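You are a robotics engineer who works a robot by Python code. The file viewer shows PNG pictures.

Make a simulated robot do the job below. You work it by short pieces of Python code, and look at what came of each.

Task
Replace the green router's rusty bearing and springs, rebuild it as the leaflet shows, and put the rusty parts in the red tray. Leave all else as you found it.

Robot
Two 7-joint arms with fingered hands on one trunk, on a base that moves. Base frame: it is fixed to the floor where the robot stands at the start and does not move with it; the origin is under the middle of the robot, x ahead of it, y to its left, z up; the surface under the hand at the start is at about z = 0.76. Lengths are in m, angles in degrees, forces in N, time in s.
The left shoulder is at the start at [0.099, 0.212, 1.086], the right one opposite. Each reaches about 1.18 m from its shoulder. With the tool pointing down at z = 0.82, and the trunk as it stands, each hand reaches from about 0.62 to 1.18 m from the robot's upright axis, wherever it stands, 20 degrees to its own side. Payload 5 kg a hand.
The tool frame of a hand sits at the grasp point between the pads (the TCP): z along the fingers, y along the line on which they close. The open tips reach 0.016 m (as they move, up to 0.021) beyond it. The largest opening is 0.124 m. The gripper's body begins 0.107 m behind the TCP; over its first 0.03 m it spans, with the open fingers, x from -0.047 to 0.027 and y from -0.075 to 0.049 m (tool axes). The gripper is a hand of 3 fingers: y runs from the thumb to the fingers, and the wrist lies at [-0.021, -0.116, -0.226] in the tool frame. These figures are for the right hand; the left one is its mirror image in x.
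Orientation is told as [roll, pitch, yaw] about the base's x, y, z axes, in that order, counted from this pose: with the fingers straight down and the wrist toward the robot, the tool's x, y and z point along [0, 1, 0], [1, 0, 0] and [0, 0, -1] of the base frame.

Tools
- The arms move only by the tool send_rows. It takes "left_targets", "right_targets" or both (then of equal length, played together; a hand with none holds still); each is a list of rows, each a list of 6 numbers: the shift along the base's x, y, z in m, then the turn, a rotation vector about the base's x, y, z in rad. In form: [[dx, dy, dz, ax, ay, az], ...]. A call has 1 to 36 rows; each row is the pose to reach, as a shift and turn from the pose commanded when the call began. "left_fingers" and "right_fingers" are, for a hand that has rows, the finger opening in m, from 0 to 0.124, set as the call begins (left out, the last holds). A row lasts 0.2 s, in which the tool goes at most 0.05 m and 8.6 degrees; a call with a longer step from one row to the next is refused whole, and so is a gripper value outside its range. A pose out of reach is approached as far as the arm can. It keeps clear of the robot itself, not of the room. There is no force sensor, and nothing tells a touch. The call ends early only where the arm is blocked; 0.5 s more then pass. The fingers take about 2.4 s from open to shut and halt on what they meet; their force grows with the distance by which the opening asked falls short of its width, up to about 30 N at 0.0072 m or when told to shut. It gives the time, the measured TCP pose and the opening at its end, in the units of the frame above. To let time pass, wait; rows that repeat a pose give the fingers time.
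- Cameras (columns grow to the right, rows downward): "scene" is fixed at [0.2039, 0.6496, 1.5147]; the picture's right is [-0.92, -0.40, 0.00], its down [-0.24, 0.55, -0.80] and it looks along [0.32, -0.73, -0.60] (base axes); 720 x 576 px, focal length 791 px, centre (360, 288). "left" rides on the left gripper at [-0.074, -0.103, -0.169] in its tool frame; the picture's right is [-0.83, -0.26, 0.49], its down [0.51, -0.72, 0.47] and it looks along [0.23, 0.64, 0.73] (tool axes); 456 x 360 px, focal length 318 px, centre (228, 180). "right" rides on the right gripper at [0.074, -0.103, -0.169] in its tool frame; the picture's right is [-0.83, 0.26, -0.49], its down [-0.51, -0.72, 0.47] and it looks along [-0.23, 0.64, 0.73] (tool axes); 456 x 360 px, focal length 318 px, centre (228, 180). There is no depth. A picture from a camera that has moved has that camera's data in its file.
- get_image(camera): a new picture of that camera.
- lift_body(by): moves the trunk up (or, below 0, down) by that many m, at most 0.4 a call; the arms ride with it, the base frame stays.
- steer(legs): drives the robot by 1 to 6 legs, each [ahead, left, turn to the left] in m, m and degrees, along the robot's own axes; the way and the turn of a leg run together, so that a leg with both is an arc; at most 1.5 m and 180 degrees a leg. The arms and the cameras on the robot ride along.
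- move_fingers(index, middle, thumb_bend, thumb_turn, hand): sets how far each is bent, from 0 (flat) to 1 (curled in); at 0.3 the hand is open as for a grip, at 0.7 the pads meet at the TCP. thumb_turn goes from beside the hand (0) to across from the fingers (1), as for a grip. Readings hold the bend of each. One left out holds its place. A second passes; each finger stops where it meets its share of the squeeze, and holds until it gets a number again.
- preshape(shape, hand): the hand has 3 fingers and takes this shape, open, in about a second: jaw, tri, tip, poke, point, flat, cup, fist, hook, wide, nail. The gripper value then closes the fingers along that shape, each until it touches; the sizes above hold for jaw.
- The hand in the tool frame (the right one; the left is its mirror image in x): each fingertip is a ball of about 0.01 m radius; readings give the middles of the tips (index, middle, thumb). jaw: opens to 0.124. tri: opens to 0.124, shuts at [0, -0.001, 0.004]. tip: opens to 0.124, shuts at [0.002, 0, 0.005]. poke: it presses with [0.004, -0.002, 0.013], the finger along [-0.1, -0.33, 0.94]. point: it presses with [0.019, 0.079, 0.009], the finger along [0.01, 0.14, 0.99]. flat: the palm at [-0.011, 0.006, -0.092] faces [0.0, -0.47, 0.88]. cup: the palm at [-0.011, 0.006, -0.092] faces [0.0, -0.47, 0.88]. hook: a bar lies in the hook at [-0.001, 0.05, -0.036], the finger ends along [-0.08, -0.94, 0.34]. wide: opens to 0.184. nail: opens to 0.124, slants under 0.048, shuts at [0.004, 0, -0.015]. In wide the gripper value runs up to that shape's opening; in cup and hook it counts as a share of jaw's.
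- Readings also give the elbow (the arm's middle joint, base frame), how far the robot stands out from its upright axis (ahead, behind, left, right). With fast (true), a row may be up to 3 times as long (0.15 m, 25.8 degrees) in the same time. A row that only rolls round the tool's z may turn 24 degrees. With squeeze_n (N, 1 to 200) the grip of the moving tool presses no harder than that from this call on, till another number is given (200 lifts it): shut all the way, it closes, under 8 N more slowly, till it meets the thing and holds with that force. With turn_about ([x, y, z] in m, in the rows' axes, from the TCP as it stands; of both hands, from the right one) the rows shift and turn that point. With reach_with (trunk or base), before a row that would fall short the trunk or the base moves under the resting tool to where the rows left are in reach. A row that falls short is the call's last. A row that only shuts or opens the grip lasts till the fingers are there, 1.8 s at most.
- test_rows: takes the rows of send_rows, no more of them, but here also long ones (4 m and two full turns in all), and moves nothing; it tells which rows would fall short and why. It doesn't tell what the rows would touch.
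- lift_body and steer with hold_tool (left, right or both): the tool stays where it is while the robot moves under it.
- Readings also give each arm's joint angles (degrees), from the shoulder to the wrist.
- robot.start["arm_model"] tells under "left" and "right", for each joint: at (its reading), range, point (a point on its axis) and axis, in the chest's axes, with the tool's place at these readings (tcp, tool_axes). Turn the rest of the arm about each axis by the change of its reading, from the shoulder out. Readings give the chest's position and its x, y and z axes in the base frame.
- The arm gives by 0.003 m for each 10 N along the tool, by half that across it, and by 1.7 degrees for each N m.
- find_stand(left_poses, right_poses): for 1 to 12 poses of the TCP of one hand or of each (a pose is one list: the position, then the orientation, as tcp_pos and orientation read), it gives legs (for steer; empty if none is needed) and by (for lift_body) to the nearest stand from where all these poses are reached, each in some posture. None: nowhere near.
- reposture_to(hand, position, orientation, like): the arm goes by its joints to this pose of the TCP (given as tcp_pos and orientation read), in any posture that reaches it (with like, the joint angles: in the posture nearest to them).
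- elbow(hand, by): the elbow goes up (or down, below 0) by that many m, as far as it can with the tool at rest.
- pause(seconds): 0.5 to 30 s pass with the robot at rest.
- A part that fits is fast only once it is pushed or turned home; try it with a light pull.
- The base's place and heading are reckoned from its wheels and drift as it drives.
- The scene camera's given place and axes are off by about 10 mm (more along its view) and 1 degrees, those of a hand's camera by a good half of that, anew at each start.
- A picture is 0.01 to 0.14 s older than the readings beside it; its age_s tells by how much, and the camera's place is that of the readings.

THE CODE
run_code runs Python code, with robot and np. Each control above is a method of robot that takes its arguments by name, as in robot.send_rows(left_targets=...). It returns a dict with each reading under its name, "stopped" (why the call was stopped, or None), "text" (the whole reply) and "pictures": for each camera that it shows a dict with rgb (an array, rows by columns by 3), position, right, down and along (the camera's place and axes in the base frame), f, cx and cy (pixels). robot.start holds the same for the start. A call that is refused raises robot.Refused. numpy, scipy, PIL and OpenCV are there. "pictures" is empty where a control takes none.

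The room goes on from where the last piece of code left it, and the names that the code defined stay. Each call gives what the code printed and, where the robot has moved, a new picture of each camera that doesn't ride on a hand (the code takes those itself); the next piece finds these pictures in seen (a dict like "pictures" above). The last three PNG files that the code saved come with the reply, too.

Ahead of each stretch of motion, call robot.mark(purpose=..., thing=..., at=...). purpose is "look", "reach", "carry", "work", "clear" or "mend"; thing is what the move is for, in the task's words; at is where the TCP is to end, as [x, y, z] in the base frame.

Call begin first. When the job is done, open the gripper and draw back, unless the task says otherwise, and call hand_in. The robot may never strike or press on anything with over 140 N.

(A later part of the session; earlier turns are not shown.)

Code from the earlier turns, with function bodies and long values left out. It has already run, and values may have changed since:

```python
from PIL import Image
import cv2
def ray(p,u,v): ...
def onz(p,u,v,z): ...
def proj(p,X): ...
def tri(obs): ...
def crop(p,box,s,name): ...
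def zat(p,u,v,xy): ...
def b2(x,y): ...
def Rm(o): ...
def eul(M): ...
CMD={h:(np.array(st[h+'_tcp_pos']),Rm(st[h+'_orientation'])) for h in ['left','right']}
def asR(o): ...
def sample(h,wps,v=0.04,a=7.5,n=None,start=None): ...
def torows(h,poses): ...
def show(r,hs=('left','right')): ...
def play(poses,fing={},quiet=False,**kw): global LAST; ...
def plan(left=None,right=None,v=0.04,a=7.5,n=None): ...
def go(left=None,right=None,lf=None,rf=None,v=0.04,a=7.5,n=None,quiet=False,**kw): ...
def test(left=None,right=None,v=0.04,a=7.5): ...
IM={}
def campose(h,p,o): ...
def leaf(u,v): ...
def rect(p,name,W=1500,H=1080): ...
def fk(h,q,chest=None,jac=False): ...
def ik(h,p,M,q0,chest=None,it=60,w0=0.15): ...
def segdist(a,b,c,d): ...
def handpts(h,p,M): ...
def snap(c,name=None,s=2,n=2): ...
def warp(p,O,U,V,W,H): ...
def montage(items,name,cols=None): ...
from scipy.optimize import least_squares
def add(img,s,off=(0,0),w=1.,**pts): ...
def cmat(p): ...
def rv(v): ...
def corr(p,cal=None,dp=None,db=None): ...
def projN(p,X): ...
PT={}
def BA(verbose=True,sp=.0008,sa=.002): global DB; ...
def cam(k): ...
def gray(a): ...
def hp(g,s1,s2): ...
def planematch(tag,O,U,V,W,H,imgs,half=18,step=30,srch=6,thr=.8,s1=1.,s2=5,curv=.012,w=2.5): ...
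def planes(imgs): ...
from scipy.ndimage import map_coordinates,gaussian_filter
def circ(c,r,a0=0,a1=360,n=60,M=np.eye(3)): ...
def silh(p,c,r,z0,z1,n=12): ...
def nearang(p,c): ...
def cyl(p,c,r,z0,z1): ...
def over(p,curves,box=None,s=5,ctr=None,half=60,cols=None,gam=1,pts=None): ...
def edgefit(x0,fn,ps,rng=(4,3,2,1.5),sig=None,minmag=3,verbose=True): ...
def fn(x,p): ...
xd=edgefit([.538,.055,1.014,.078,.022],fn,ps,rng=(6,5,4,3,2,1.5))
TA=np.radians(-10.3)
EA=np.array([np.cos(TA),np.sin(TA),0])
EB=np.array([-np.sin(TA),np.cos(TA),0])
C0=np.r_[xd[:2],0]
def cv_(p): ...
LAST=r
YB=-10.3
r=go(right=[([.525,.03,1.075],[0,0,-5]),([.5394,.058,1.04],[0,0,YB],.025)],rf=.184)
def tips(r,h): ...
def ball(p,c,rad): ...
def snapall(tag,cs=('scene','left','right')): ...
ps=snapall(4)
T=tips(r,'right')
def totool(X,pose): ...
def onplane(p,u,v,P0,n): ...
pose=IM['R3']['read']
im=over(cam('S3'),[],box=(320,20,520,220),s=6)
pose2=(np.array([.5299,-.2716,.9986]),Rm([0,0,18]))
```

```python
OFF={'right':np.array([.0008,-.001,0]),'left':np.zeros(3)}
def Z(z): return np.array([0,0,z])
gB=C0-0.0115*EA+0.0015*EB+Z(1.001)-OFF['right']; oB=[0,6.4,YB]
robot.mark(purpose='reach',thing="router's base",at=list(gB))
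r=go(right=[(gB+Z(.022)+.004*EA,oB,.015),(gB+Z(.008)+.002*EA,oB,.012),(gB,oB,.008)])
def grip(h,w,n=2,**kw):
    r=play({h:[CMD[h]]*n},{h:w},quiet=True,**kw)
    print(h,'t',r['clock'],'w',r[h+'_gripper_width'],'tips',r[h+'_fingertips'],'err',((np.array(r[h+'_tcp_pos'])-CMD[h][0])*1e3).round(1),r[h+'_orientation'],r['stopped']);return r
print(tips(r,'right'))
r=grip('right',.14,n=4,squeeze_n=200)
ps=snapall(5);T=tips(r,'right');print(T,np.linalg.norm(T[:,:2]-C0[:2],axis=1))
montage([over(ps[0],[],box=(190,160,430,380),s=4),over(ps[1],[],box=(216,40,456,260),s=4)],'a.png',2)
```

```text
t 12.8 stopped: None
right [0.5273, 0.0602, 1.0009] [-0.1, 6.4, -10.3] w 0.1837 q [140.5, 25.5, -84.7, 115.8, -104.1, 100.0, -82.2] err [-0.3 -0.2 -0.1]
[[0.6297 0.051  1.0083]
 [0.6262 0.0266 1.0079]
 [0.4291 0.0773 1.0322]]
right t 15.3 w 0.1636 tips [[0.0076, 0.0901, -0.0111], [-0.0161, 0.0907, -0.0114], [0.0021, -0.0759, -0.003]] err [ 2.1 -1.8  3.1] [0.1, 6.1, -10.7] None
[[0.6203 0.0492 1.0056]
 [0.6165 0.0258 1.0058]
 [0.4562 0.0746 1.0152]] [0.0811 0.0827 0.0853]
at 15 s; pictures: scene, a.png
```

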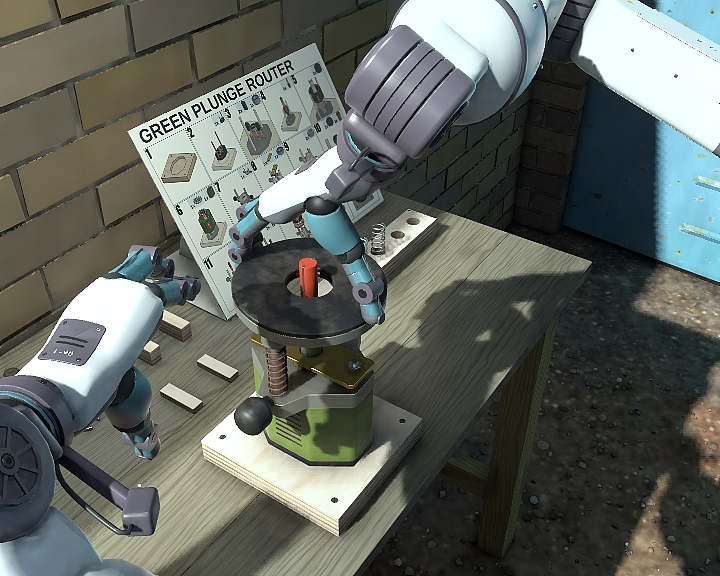

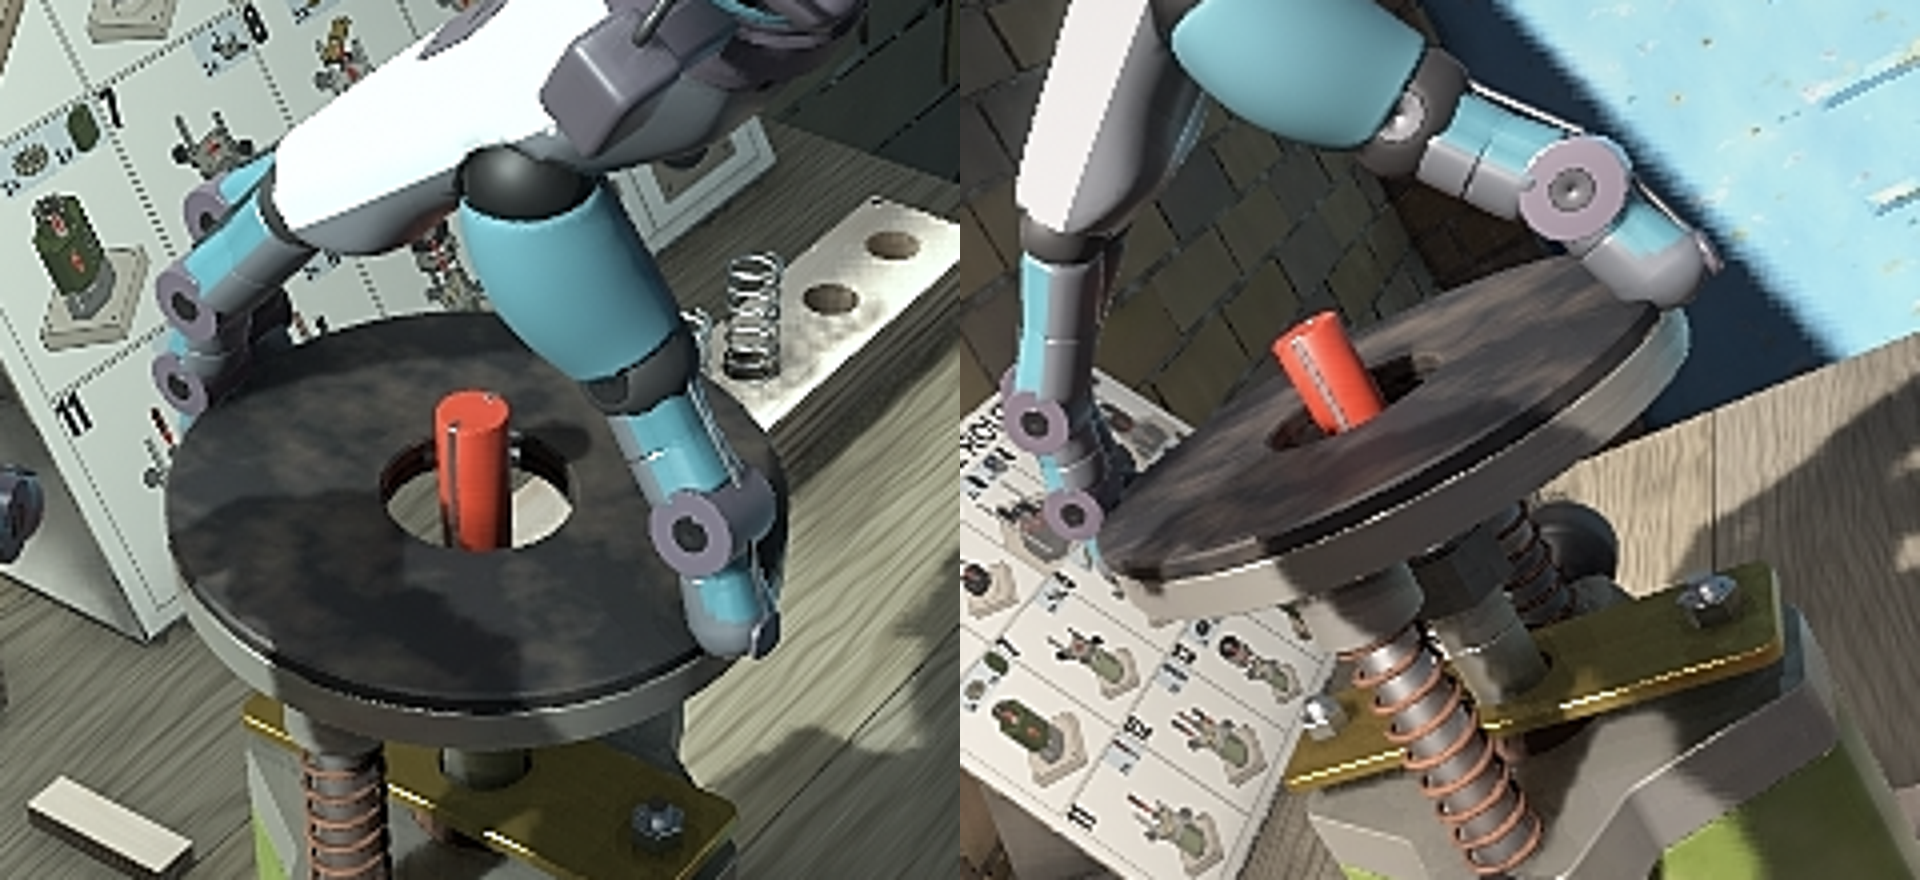

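```python
def fdisc(ps,x0=None,vis=None):
    def fn(x,p):
        M=rv([x[3],x[4],0]);a=nearang(p,x)
        return [circ(x[:3],.0802,a+95,a+265,80,M),circ(x[:3],.0258,a-70,a+70,20,M),circ(x[:3]-M[:,2]*.0165,.0805,a-85,a+85,60,M)]
    return edgefit(np.r_[xd[:3],0,0] if x0 is None else x0,fn,ps,rng=(5,4,3,2,1.5))
print('before');fdisc([cam('S4'),cam('L4'),cam('R4')])
print('gripped');x5=fdisc(ps)
robot.mark(purpose='work',thing="router's base",at=list(gB+Z(.014)))
r=go(right=[(gB+Z(.014),oB,.005)])
print(r['right_fingertips'])
ps=snapall(6);x6=fdisc(ps,x5+[0,0,.009,0,0])
montage([over(ps[0],[],box=(190,160,430,380),s=4),over(ps[1],[],box=(216,40,456,260),s=4)],'a.png',2)
```

```text
before
fit [ 0.5395  0.0557  1.015  -0.0122  0.0067] [(139, np.float64(0.46)), (139, np.float64(0.39)), (84, np.float64(0.38))]
gripped
fit [ 0.537   0.0565  1.0154 -0.0192 -0.0427] [(134, np.float64(0.46)), (141, np.float64(0.44)), (82, np.float64(0.51))]
t 16.6 stopped: None
right [0.5331, 0.059, 1.0167] [0.1, 6.9, -11.1] w 0.1495 q [141.3, 25.3, -83.7, 114.2, -102.5, 100.9, -82.8] err [ 5.5 -1.4  1.7]
[[0.0093, 0.084, -0.0062], [-0.0166, 0.0849, -0.0051], [0.0029, -0.059, 0.0025]]
fit [ 0.5319  0.058   1.0277 -0.0061 -0.0725] [(109, np.float64(0.38)), (112, np.float64(0.32)), (78, np.float64(0.64))]
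at 17 s; pictures: scene, a.png
```

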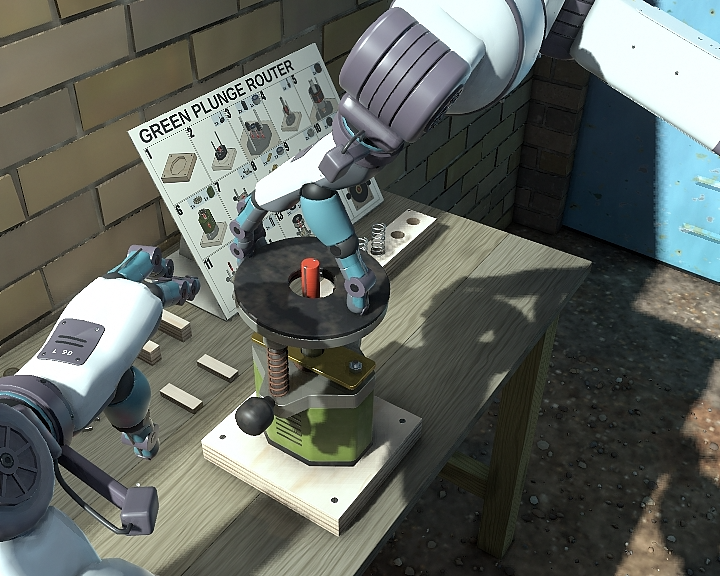

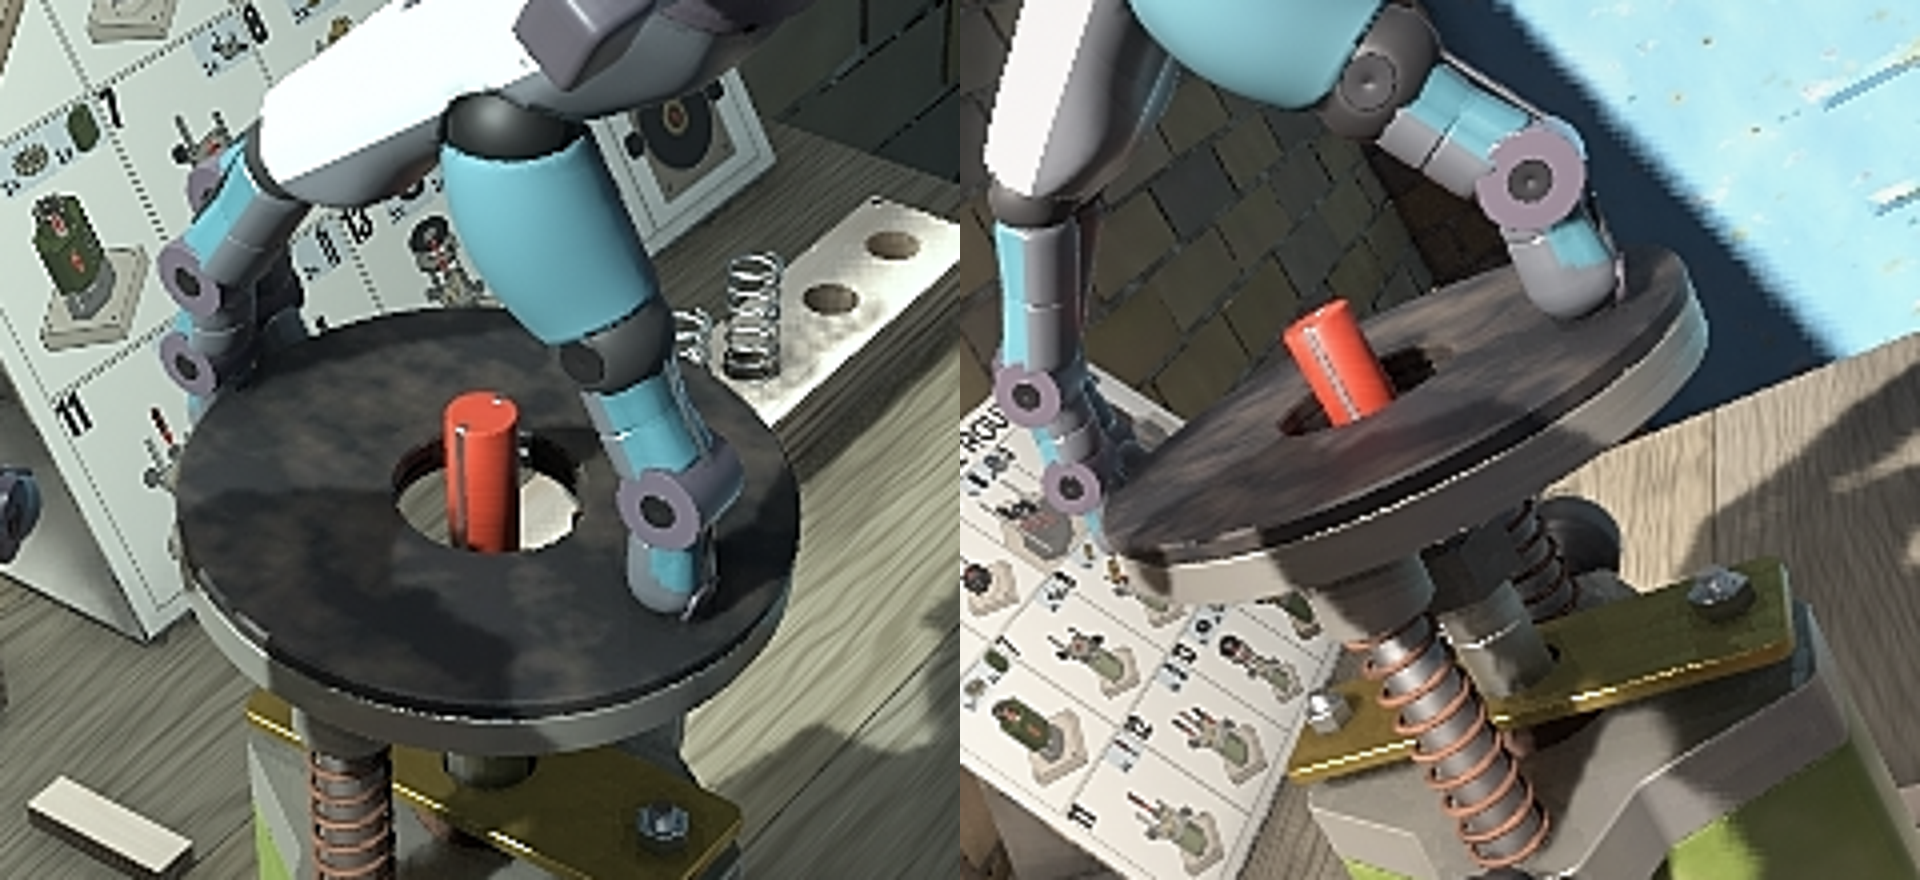

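```python
robot.mark(purpose='mend',thing="router's base",at=list(CMD['right'][0]))
r=grip('right',.184,n=4)
ps=snapall(7);x7=fdisc(ps)
montage([over(ps[0],[circ(xd[:3],xd[3])],box=(190,160,430,380),s=3),over(ps[1],[circ(xd[:3],xd[3])],box=(216,40,456,260),s=3)],'a.png',2)
crop(IM['leaf1'],(0,190,110,320),9,'b.png')
```

```text
right t 18.6 w 0.1831 tips [[0.0088, 0.1011, -0.0188], [-0.015, 0.102, -0.0185], [-0.0003, -0.1017, -0.0187]] err [-0.3  0.3 -0.6] [0.0, 6.4, -10.4] None
fit [ 0.5382  0.0563  1.0143 -0.0109  0.0068] [(140, np.float64(0.57)), (148, np.float64(0.34)), (97, np.float64(0.73))]
at 19 s; pictures: scene, a.png, b.png
```

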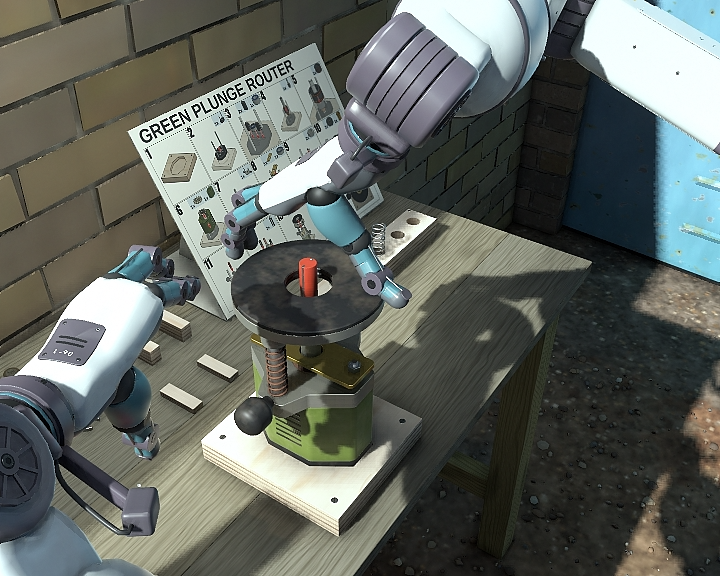

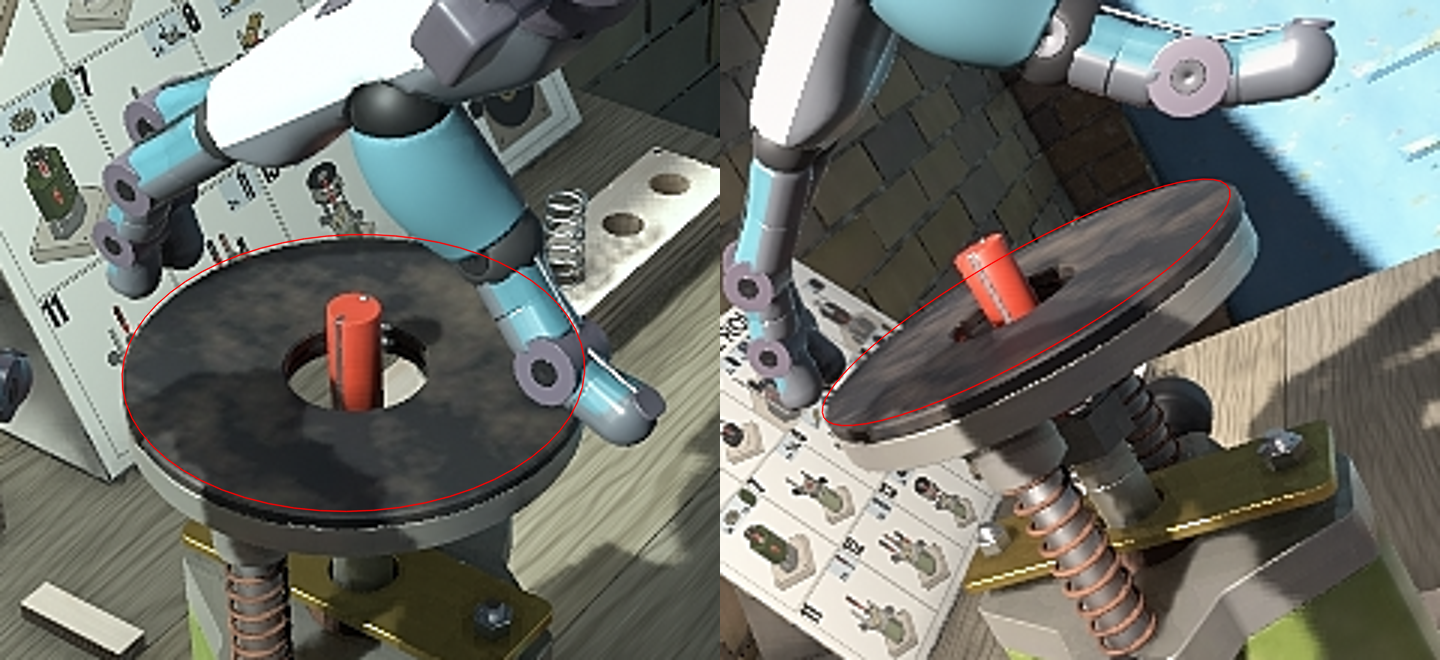

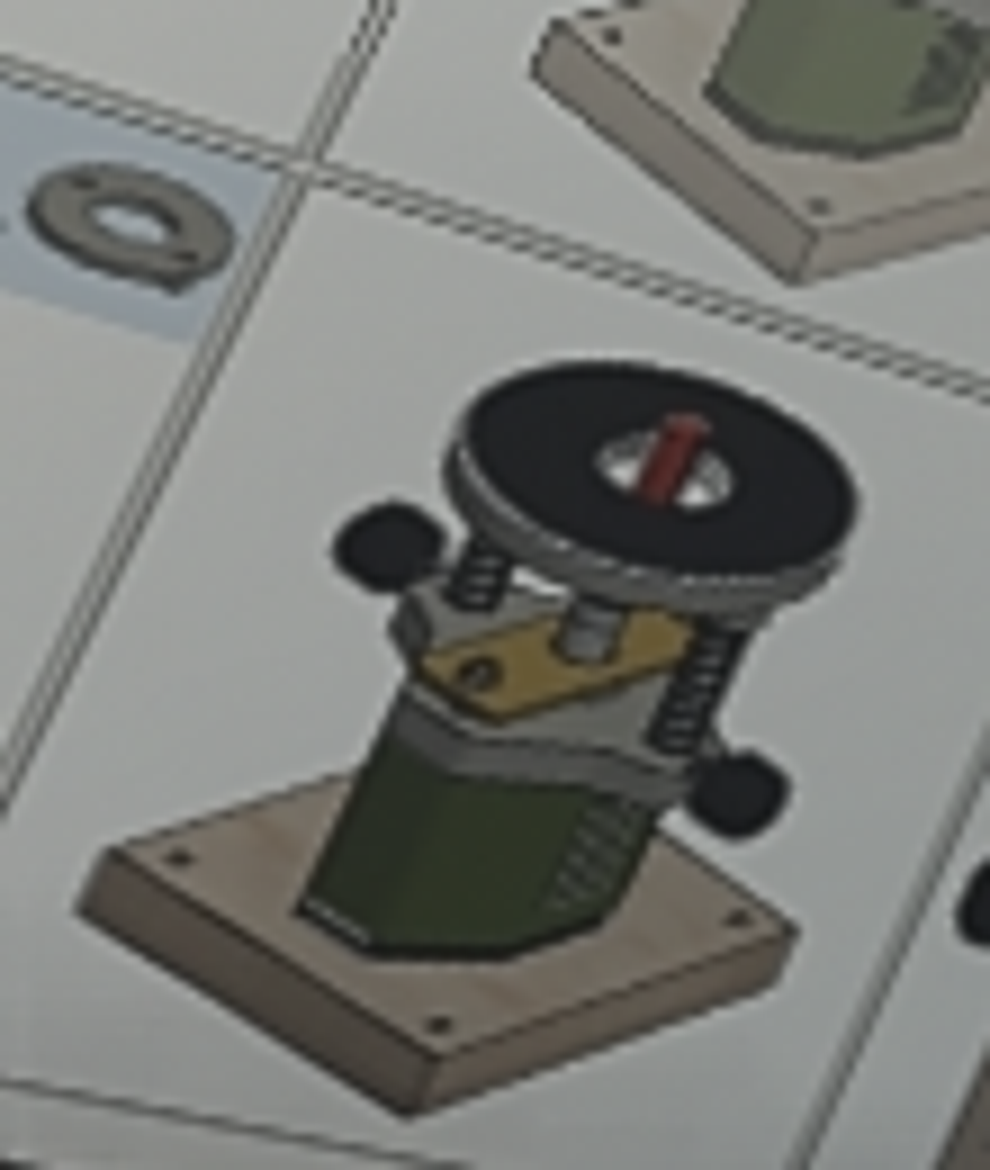

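```python
for tag,pts in [('5',[('thumb tip',(728,618),(1660,262)),('thumb IP',(684,533),(1571,188)),('idx DIP',(177,386),(1072,513)),('idx PIP',(183,305),(1033,423)),('thumb MCP',(620,388),(1403,122))]),('6',[('thumb tip',(668,577),(1568,272)),('thumb IP',(654,511),(1528,179)),('idx DIP',(187,366),(1071,487))])]:
    pose=IM['R'+tag]['read']
    for n,a,b in pts:
        X,e=tri([(cam('S'+tag),190+a[0]/4,160+a[1]/4),(cam('L'+tag),216+(b[0]-960)/4,40+b[1]/4)]);print(tag,n,totool(X,pose),'base',((X-C0)@EA).round(4),X[2].round(4),e)
    print(IM['R'+tag]['last']['right_bend'])
def ab(X): return np.array([X@EA,X@EB,X[2]]).round(4)
for k in ['raFL','raFR','raNR','raNL','rbFL','rbFR','rbNR','rbNL','s1FL','s1NR','s2FL','s2NR','lBL','lTL','jFL','jNR','jFR','kFL','kNR','h1','h2','h5','h6','spR','brg']: print(k,ab(PT[k]),end='; ')
print(ab(C0))
print('wall',ab(onz(cam('L1'),660/2,70/2,.76)),ab(onz(cam('L0'),720/2,138/2,.76)),tri([(cam('L0'),571/2,127/2),(cam('L1'),528/2,68/2)]))
X,e=tri([(cam('R2'),633/3,50/3),(cam('R3'),697/3,75/3)]);print(ab(X),e)
X,e=tri([(cam('R0'),203/2,65/2),(cam('R2'),633/3,50/3)]);print(ab(X),e)
```

```text
5 thumb tip [ 0.0062 -0.0765 -0.0048] base -0.0855 1.017 [array([-0.4, -0.5]), array([0.7, 0.1])]
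5 thumb IP [ 0.0132 -0.071  -0.032 ] base -0.0771 1.0435 [array([-0.1, -0.1]), array([0.1, 0. ])]
5 idx DIP [ 0.023   0.0886 -0.0321] base 0.0816 1.0267 [array([-0.3, -0.1]), array([ 0.3, -0.1])]
5 idx PIP [ 0.0252  0.078  -0.0611] base 0.0742 1.0566 [array([-0.4, -0.1]), array([ 0.4, -0.1])]
5 thumb MCP [ 0.0081 -0.0497 -0.0654] base -0.0524 1.0745 [array([-1.5, -1.2]), array([ 2. , -0.1])]
[0.22, 0.22, 0.0, 1.0]
6 thumb tip [ 0.0061 -0.061   0.001 ] base -0.0674 1.0231 [array([-1.1, -1.1]), array([1.7, 0.1])]
6 thumb IP [ 0.0148 -0.0669 -0.0246] base -0.07 1.0492 [array([-0.3, -0.3]), array([0.5, 0. ])]
6 idx DIP [ 0.0196  0.0838 -0.0257] base 0.0798 1.0322 [array([-0.1, -0. ]), array([ 0.1, -0. ])]
[0.26, 0.25, 0.34, 0.98]
raFL [0.9511 0.1098 0.7843]; raFR [0.9523 0.0914 0.7845]; raNR [0.7901 0.0895 0.7853]; raNL [0.7914 0.1062 0.7847]; rbFL [0.9506 0.1693 0.7851]; rbFR [0.9516 0.1524 0.7839]; rbNR [0.7893 0.1499 0.7864]; rbNL [0.7903 0.1662 0.7849]; s1FL [0.7409 0.1301 0.7686]; s1NR [0.6807 0.1125 0.7695]; s2FL [0.74   0.2002 0.7681]; s2NR [0.6788 0.1823 0.7699]; lBL [0.7718 0.0351 0.7667]; lTL [0.9222 0.0357 1.025 ]; jFL [0.6189 0.2437 0.7891]; jNR [0.4221 0.0593 0.791 ]; jFR [0.621  0.0637 0.7926]; kFL [ 0.6911 -0.0056  0.7935]; kNR [ 0.6431 -0.3472  0.7935]; h1 [ 0.6639 -0.0454  0.7944]; h2 [ 0.6655 -0.1052  0.7938]; h5 [ 0.6688 -0.2659  0.7938]; h6 [ 0.6698 -0.3155  0.7941]; spR [0.9255 0.2917 0.7656]; brg [0.7192 0.4781 0.7745]; [0.5208 0.1514 0.    ]
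wall [0.9951 0.2838 0.76  ] [0.9835 0.2862 0.76  ] (array([1.0607, 0.2153, 0.8315]), [array([-0.3,  0.3]), array([ 0.3, -0.2])])
[1.4814 0.4824 0.6117] [array([  6.7, -13.8]), array([-6. , 13.2])]
[0.9954 0.1853 0.8404] [array([0.3, 0.1]), array([-0.2, -0.1])]
at 19 s; pictures: none, as the robot has not moved
```

```python
C1=np.r_[x7[:2],0]
gB=C1-0.0122*EA+0.0015*EB+Z(0.9925)-np.array([.0002,-.0002,0]); oB=[0,5,YB]
robot.mark(purpose='mend',thing="router's base",at=list(gB))
r=go(right=[(gB+Z(.012)+.0015*EA,oB,.01),(gB,oB,.008)])
r=grip('right',.14,n=4,squeeze_n=12)
ps=snapall(8);T=tips(r,'right');print(T,np.linalg.norm(T[:,:2]-C1[:2],axis=1))
montage([over(ps[0],[circ(x7[:3]+Z(.001),xd[3])],box=(190,160,430,380),s=4),over(ps[1],[circ(x7[:3]+Z(.001),xd[3])],box=(216,40,456,260),s=4)],'a.png',2)
```

```text
t 19.7 stopped: None
right [0.5266, 0.0593, 0.9935] [0.0, 5.3, -10.3] w 0.1831 q [139.9, 25.7, -85.2, 117.0, -105.8, 99.9, -81.3] err [ 0.4 -0.8  1. ]
right t 21.6 w 0.1697 tips [[0.0093, 0.0945, -0.0119], [-0.0163, 0.0936, -0.0111], [0.0003, -0.0895, -0.0084]] err [ 3.8 -1.4  1.9] [0.1, 4.9, -10.5] None
[[0.6253 0.0505 0.9982]
 [0.6197 0.0255 0.9974]
 [0.4431 0.0751 1.0104]] [0.0873 0.0871 0.0969]
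at 22 s; pictures: scene, a.png
```

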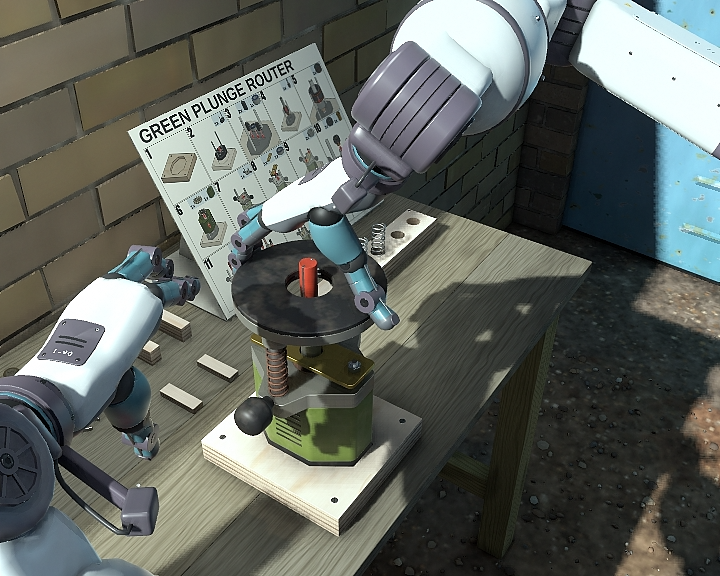

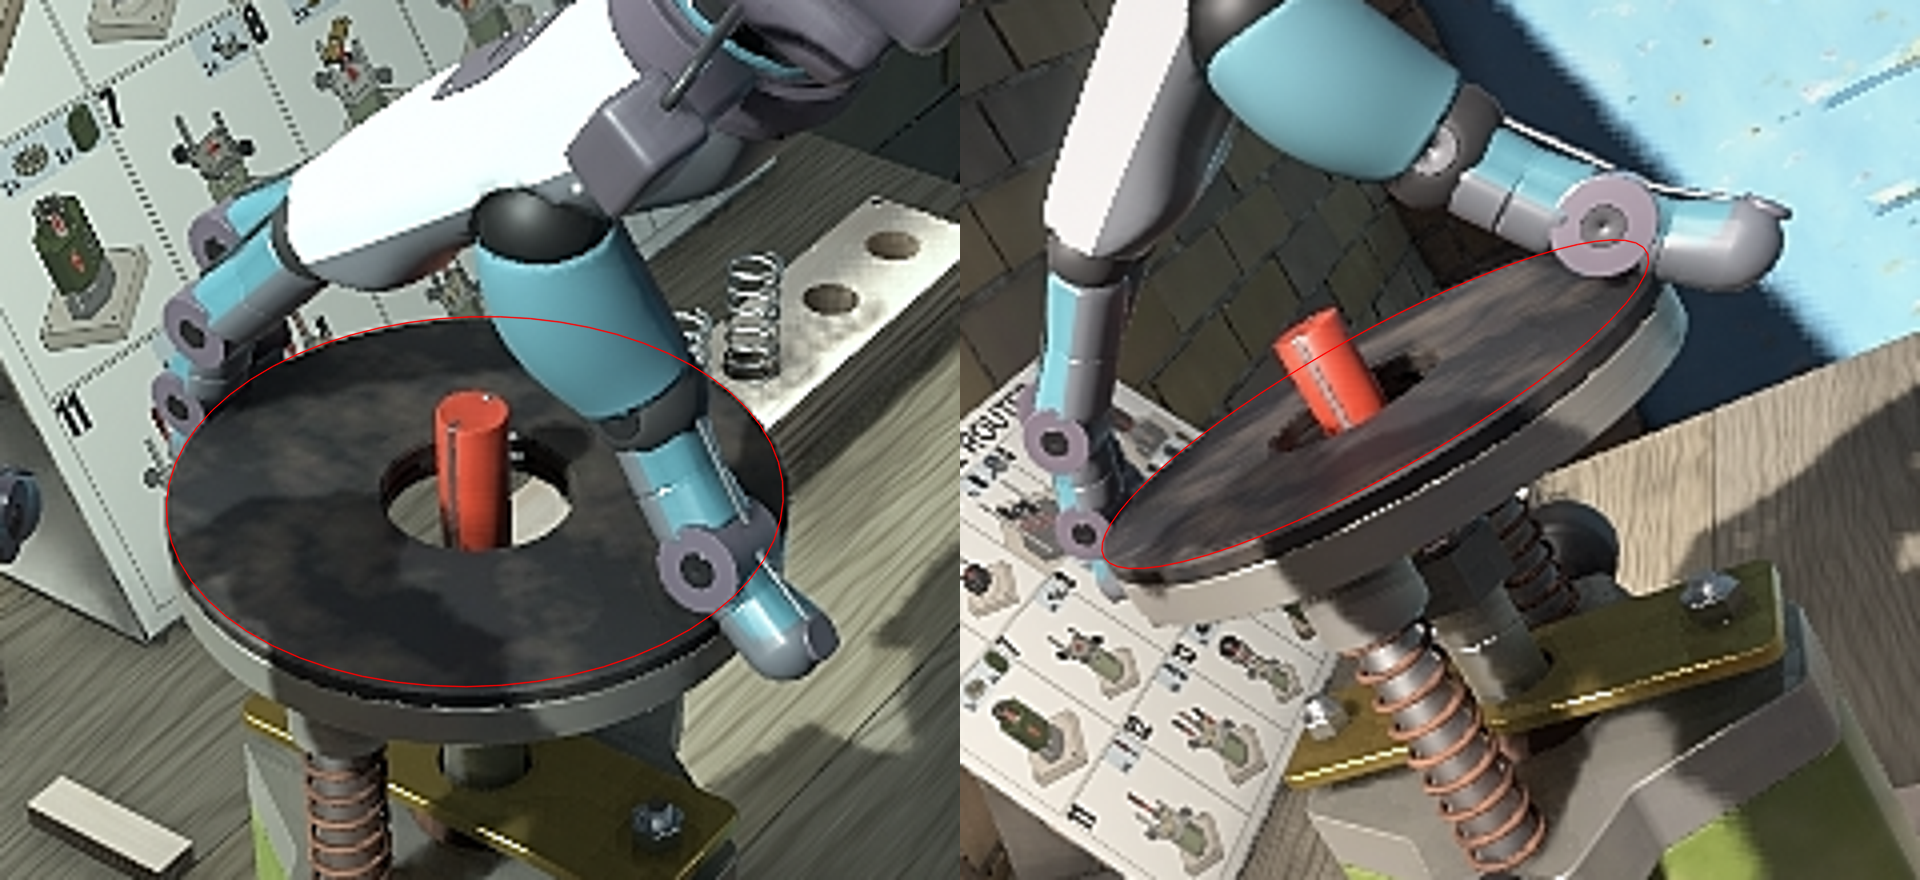

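```python
def mf(h,**k):
    global LAST
    r=robot.move_fingers(hand=h,**k);LAST=r
    print(h,'t',r['clock'],'w',r[h+'_gripper_width'],r[h+'_bend'],'tips',r[h+'_fingertips'],'err',((np.array(r[h+'_tcp_pos'])-CMD[h][0])*1e3).round(1),r[h+'_orientation'],r['stopped']);return r
r=mf('right',thumb_bend=.45)
ps=snapall(9);T=tips(r,'right');print(T,np.linalg.norm(T[:,:2]-C1[:2],axis=1))
montage([over(ps[0],[circ(x7[:3]+Z(.001),xd[3])],box=(290,230,430,370),s=4),over(ps[1],[circ(x7[:3]+Z(.001),xd[3])],box=(316,40,456,180),s=4)],'a.png',2)
```

```text
right t 22.6 w 0.1702 [0.2, 0.2, 0.05, 1.0] tips [[0.0083, 0.0932, -0.0125], [-0.0163, 0.0936, -0.0111], [-0.0063, -0.0911, -0.0074]] err [ 4.3 -1.7  1.5] [0.0, 4.8, -10.4] None
[[0.6244 0.0496 0.9987]
 [0.6202 0.0254 0.9972]
 [0.4407 0.0685 1.009 ]] [0.0865 0.0877 0.0982]
at 23 s; pictures: scene, a.png
```

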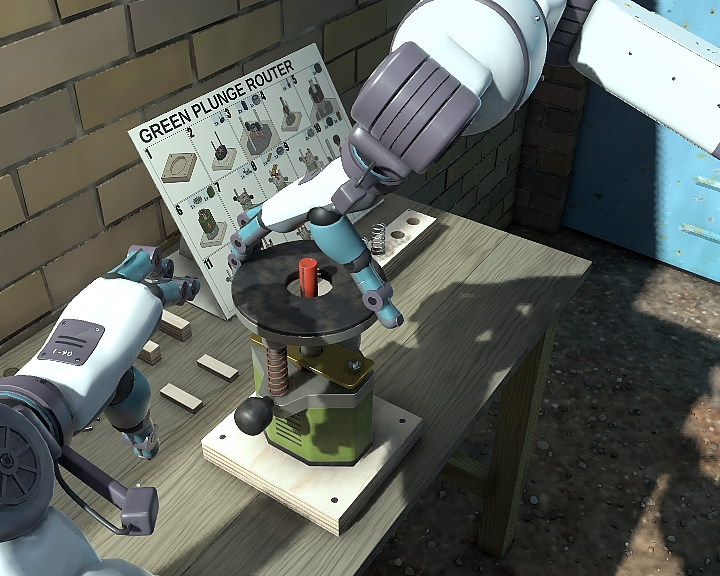

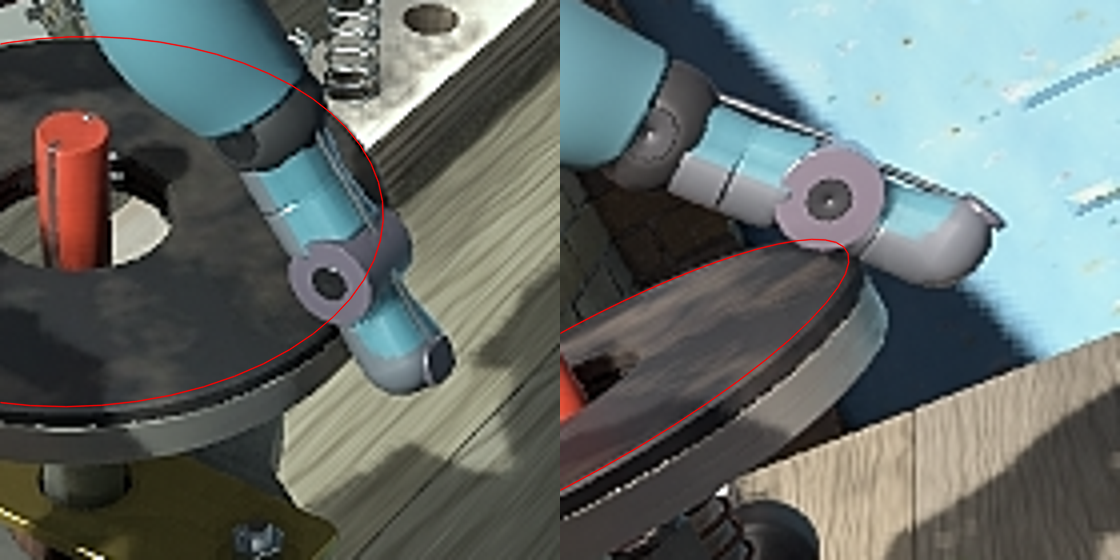

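```python
oB=[0,6.5,YB]
gB=C1+(0.0862-0.1028)*EA+0.0015*EB+Z(0.9955)
robot.mark(purpose='mend',thing="router's base",at=list(gB))
a=CMD['right']
r=play({'right':[a,a,(a[0]+Z(.003),Rm(oB)),(gB,Rm(oB)),(gB,Rm(oB))]},{'right':.184},squeeze_n=200)
print(r['right_fingertips'])
r=mf('right',thumb_bend=.45,thumb_turn=.97)
ps=snapall(10);T=tips(r,'right');print(T,np.linalg.norm(T[:,:2]-C1[:2],axis=1))
montage([over(ps[0],[circ(x7[:3]+Z(.001),xd[3])],box=(190,160,430,380),s=3),over(ps[1],[circ(x7[:3]+Z(.001),xd[3])],box=(216,40,456,260),s=3)],'a.png',2)
```

```text
t 25.0 stopped: None
right [0.5215, 0.058, 0.9963] [0.2, 6.4, -10.3] w 0.1841 q [140.0, 25.7, -84.5, 116.7, -104.3, 100.1, -81.4] err [-0.6 -2.7  0.8]
[[0.008, 0.102, -0.02], [-0.016, 0.1016, -0.0191], [0.0001, -0.1025, -0.0199]]
right t 26.3 w 0.1686 [0.14, 0.15, 0.19, 0.98] tips [[0.008, 0.102, -0.02], [-0.0169, 0.103, -0.0192], [0.0036, -0.0814, -0.001]] err [-0.7 -0.1  0.7] [0.0, 6.7, -10.3] None
[[0.6248 0.0499 1.0042]
 [0.6212 0.0253 1.0033]
 [0.4426 0.0786 1.0067]] [0.0869 0.0887 0.0981]
at 26 s; pictures: scene, a.png
```

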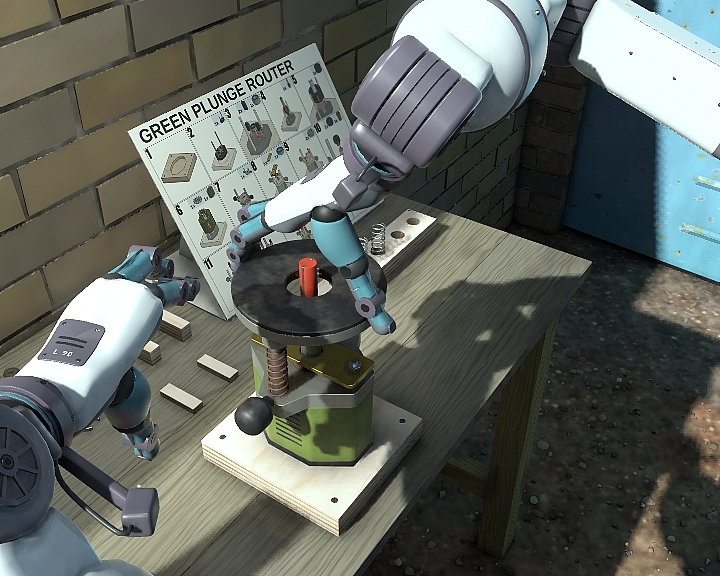

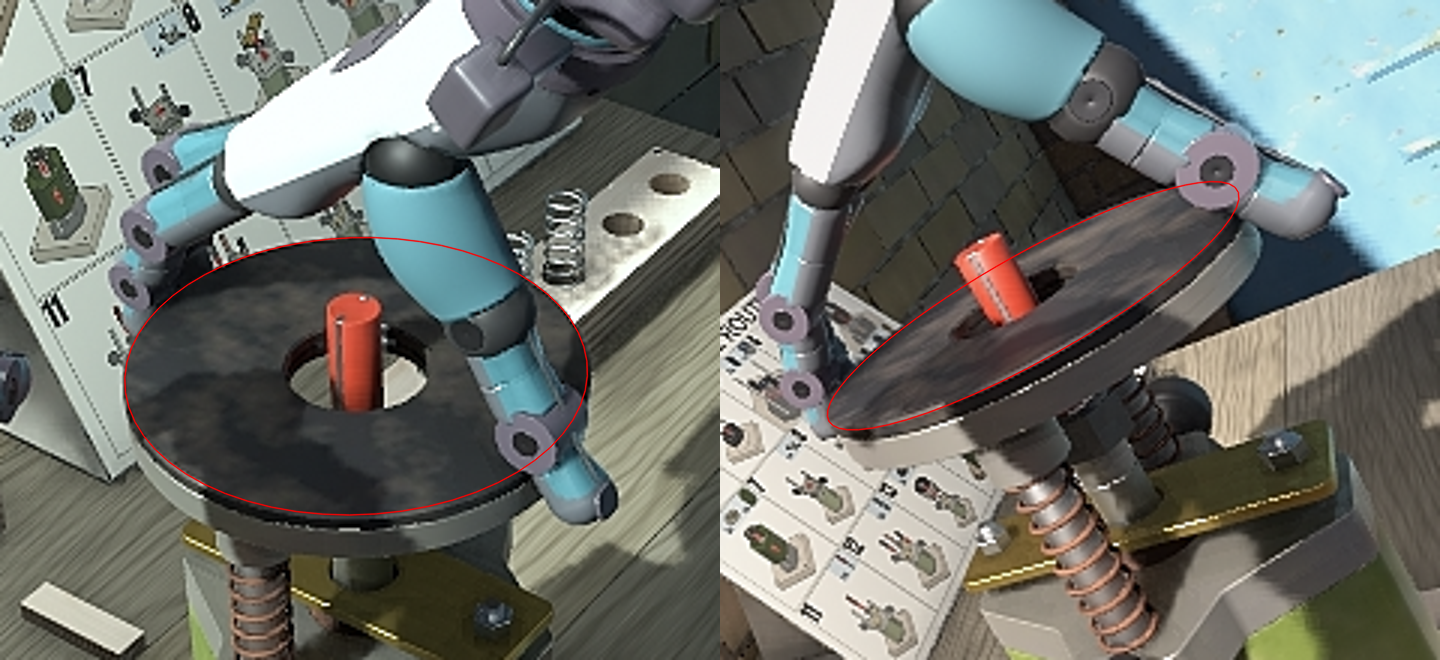

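```python
r=mf('right',thumb_bend=.6)
robot.mark(purpose='work',thing="router's base",at=list(gB+Z(.008)))
r=go(right=[(gB+Z(.008),oB,.004)])
print(r['right_fingertips'])
ps=snapall(11);T=tips(r,'right');print(T,np.linalg.norm(T[:,:2]-C1[:2],axis=1))
montage([over(ps[0],[circ(x7[:3]+Z(.001),xd[3])],box=(190,160,430,380),s=3),over(ps[1],[circ(x7[:3]+Z(.001),xd[3])],box=(216,40,456,260),s=3)],'a.png',2)
```

```text
right t 27.6 w 0.1677 [0.14, 0.15, 0.24, 0.98] tips [[0.0081, 0.1031, -0.0195], [-0.0169, 0.103, -0.0192], [0.0039, -0.0786, -0.0003]] err [-0.9  0.1  1.2] [0.0, 6.6, -10.4] None
t 28.9 stopped: None
right [0.5226, 0.0592, 1.0029] [0.1, 6.6, -10.2] w 0.1632 q [140.3, 25.6, -84.1, 116.3, -103.6, 100.4, -81.9] err [ 0.5 -1.5 -0.6]
[[0.0066, 0.1003, -0.0211], [-0.0167, 0.102, -0.0183], [0.0061, -0.0763, 0.0005]]
[[0.6242 0.0476 1.0123]
 [0.6214 0.0244 1.0093]
 [0.449  0.0786 1.0112]] [0.0865 0.0892 0.0919]
at 29 s; pictures: scene, a.png
```

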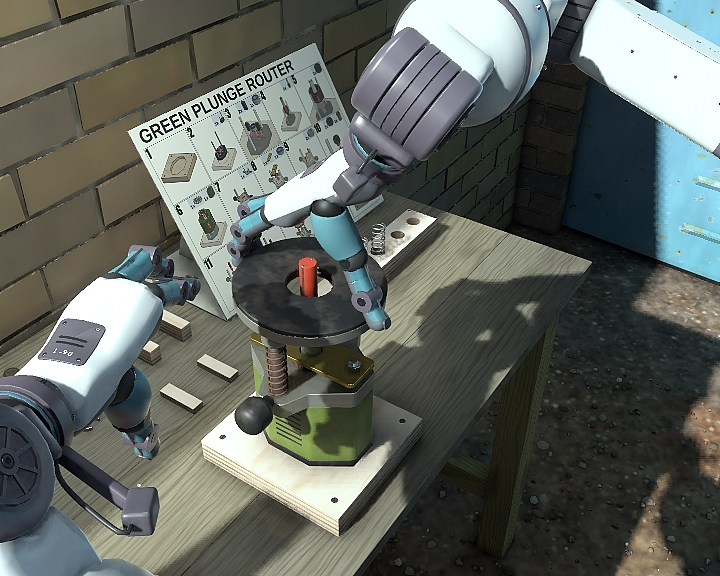

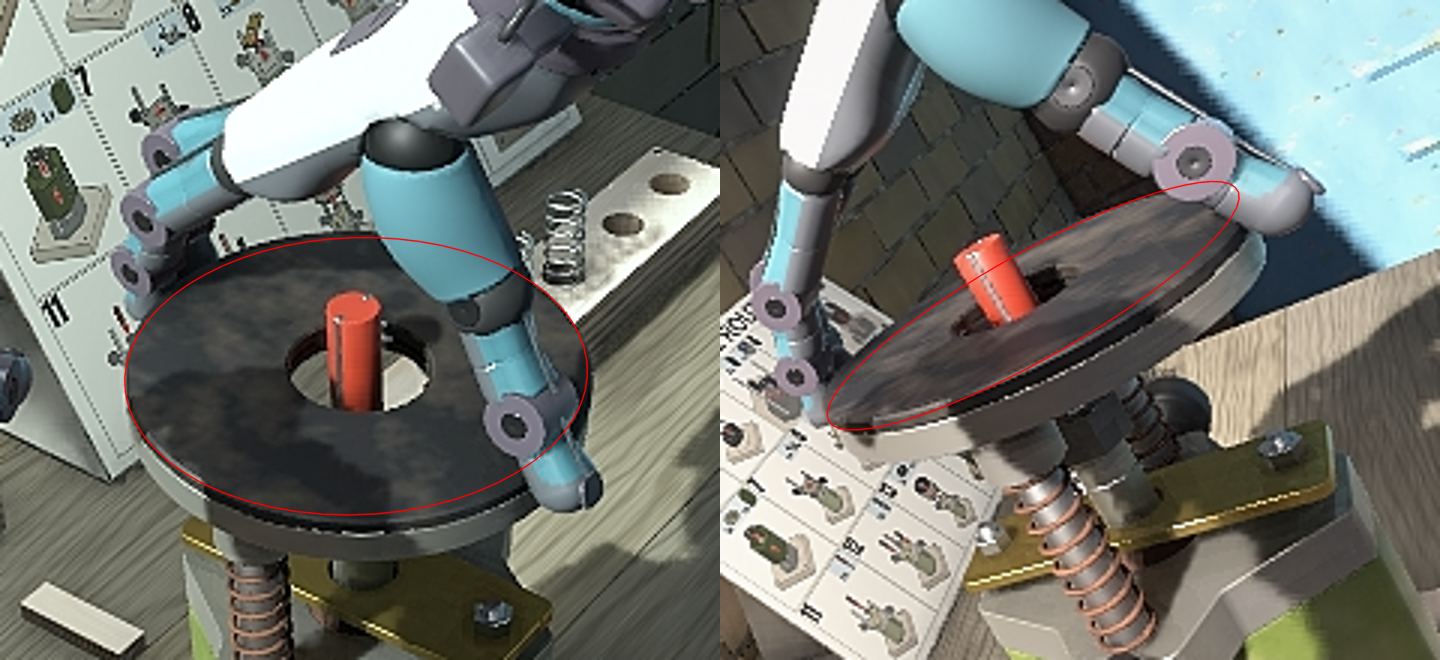

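```python
robot.mark(purpose='clear',thing="router's base",at=list(C1+Z(1.065)))
a=CMD['right']
r=play({'right':[(a[0]-Z(.003),a[1]),(a[0]-Z(.004)+.002*EA,a[1]),(a[0]-Z(.004)+.003*EA,a[1])]},{'right':.184},quiet=True)
r=go(right=[(a[0]+Z(.02)+.005*EA,oB,.012),(C1+Z(1.072),[0,0,YB],.025)])
def shape(h,s):
    global LAST
    r=robot.preshape(shape=s,hand=h);LAST=r;print(h,s,r[h+'_gripper_width'],r[h+'_fingertips']);return r
robot.mark(purpose='reach',thing="router bit",at=list(C1+Z(1.035)))
shape('right','tri')
r=go(right=[(C1+Z(1.062),[0,0,YB])],rf=.042,n=3)
print(r['right_fingertips'])
ps=snapall(12)
def fn(x,p): return [circ(x[:3],.009,nearang(p,x)+95,nearang(p,x)+265,20)]+silh(p,x,.009,x[2]-.018,x[2]-.002)
for p in [ps,ps[:2],ps[2:]]: xb=edgefit([*C1[:2],1.04],fn,p,sig=[.01,.01,.001])
montage([over(p,cyl(p,C1,.009,1.015,1.04)+[ball(p,t,.0095) for t in tips(r,'right')],ctr=C1+Z(1.04),half=70,s=4) for p in ps],'a.png',3)
```

```text
t 31.9 stopped: None
right [0.5369, 0.0566, 1.0726] [0.1, 0.1, -10.1] w 0.1838 q [145.5, 25.2, -82.6, 114.5, -104.6, 102.3, -84.2] err [-1.3  0.3  0.6]
right tri 0.1219 [[0.0113, 0.0745, 0.0024], [-0.0136, 0.0729, 0.0043], [0.0008, -0.073, 0.0027]]
t 33.9 stopped: None
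right [0.5388, 0.0554, 1.0609] [0.1, 0.1, -10.1] w 0.0722 q [144.7, 25.4, -83.1, 115.1, -105.4, 101.9, -83.8] err [ 0.6 -0.9 -1.1]
[[0.0119, 0.0446, 0.0051], [-0.0124, 0.0452, 0.0045], [0.0006, -0.0447, 0.0036]]
fit [0.5393 0.0556 1.0401] [(40, np.float64(0.25)), (41, np.float64(0.39)), (38, np.float64(0.37))]
fit [0.5394 0.0562 1.0403] [(43, np.float64(0.29)), (41, np.float64(0.21))]
fit [0.5364 0.0583 1.0452] [(38, np.float64(0.22))]
at 34 s; pictures: scene, a.png
```

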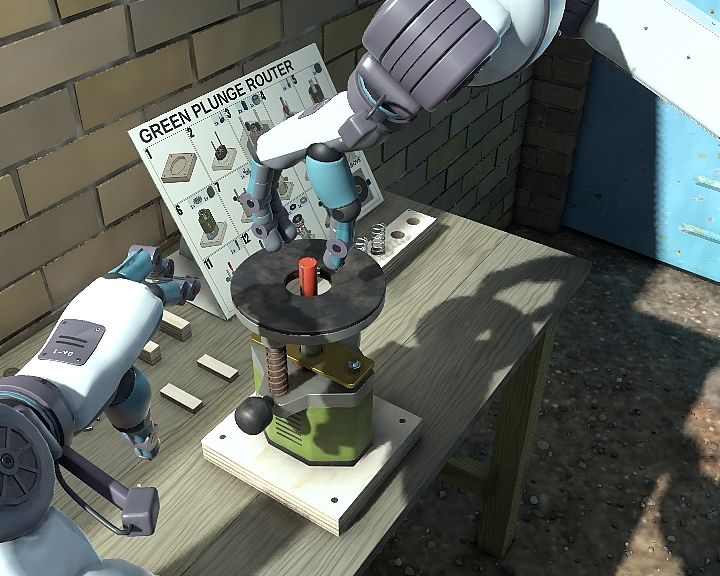

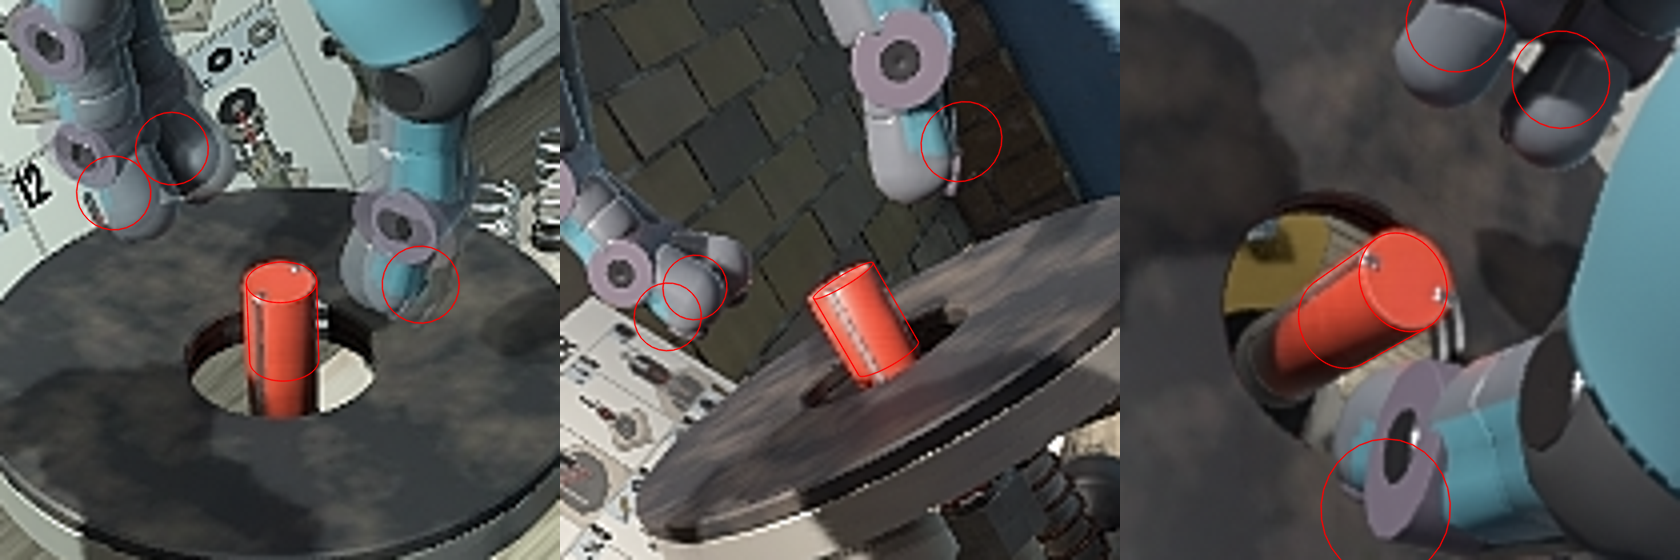

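```python
C0=np.array([.5394,.056,0])
OFF['right']=np.array([0,-.0006,0])
gBit=C0-.0025*EA+Z(1.0345)-OFF['right'];o0=[0,0,YB]
robot.mark(purpose='reach',thing="router bit",at=list(gBit))
r=go(right=[(gBit,o0,.012)])
r=grip('right',0,n=1,squeeze_n=20)
ps=snapall(13)
robot.mark(purpose='work',thing="router bit",at=list(gBit+Z(.012)))
r=go(right=[(gBit+Z(.012),o0,.004)]);print(r['right_fingertips'])
ps2=snapall(14)
montage([over(p,cyl(p,C0,.009,1.015,1.04),ctr=C0+Z(1.02),half=70,s=4) for p in ps+ps2],'a.png',3)
```

```text
t 35.6 stopped: None
right [0.5381, 0.0557, 1.0335] [0.1, 0.1, -10.1] w 0.0433 q [142.9, 25.6, -84.5, 116.7, -107.5, 101.1, -82.3] err [ 1.2 -1.3 -1. ]
right t 37.7 w 0.0112 tips [[0.012, 0.0134, 0.0044], [-0.0127, 0.0124, 0.0042], [-0.0003, -0.016, 0.0028]] err [ 1.3 -1.2 -1.1] [0.1, 0.1, -10.1] None
t 39.1 stopped: None
right [0.5386, 0.056, 1.0476] [0.1, -0.1, -10.4] w 0.0075 q [143.7, 25.4, -83.7, 116.1, -106.6, 101.7, -82.9] err [ 1.7 -1.   1.1]
[[0.0136, 0.0118, 0.0042], [-0.0121, 0.0114, 0.0042], [0.001, -0.0151, 0.0034]]
at 39 s; pictures: scene, a.png
```

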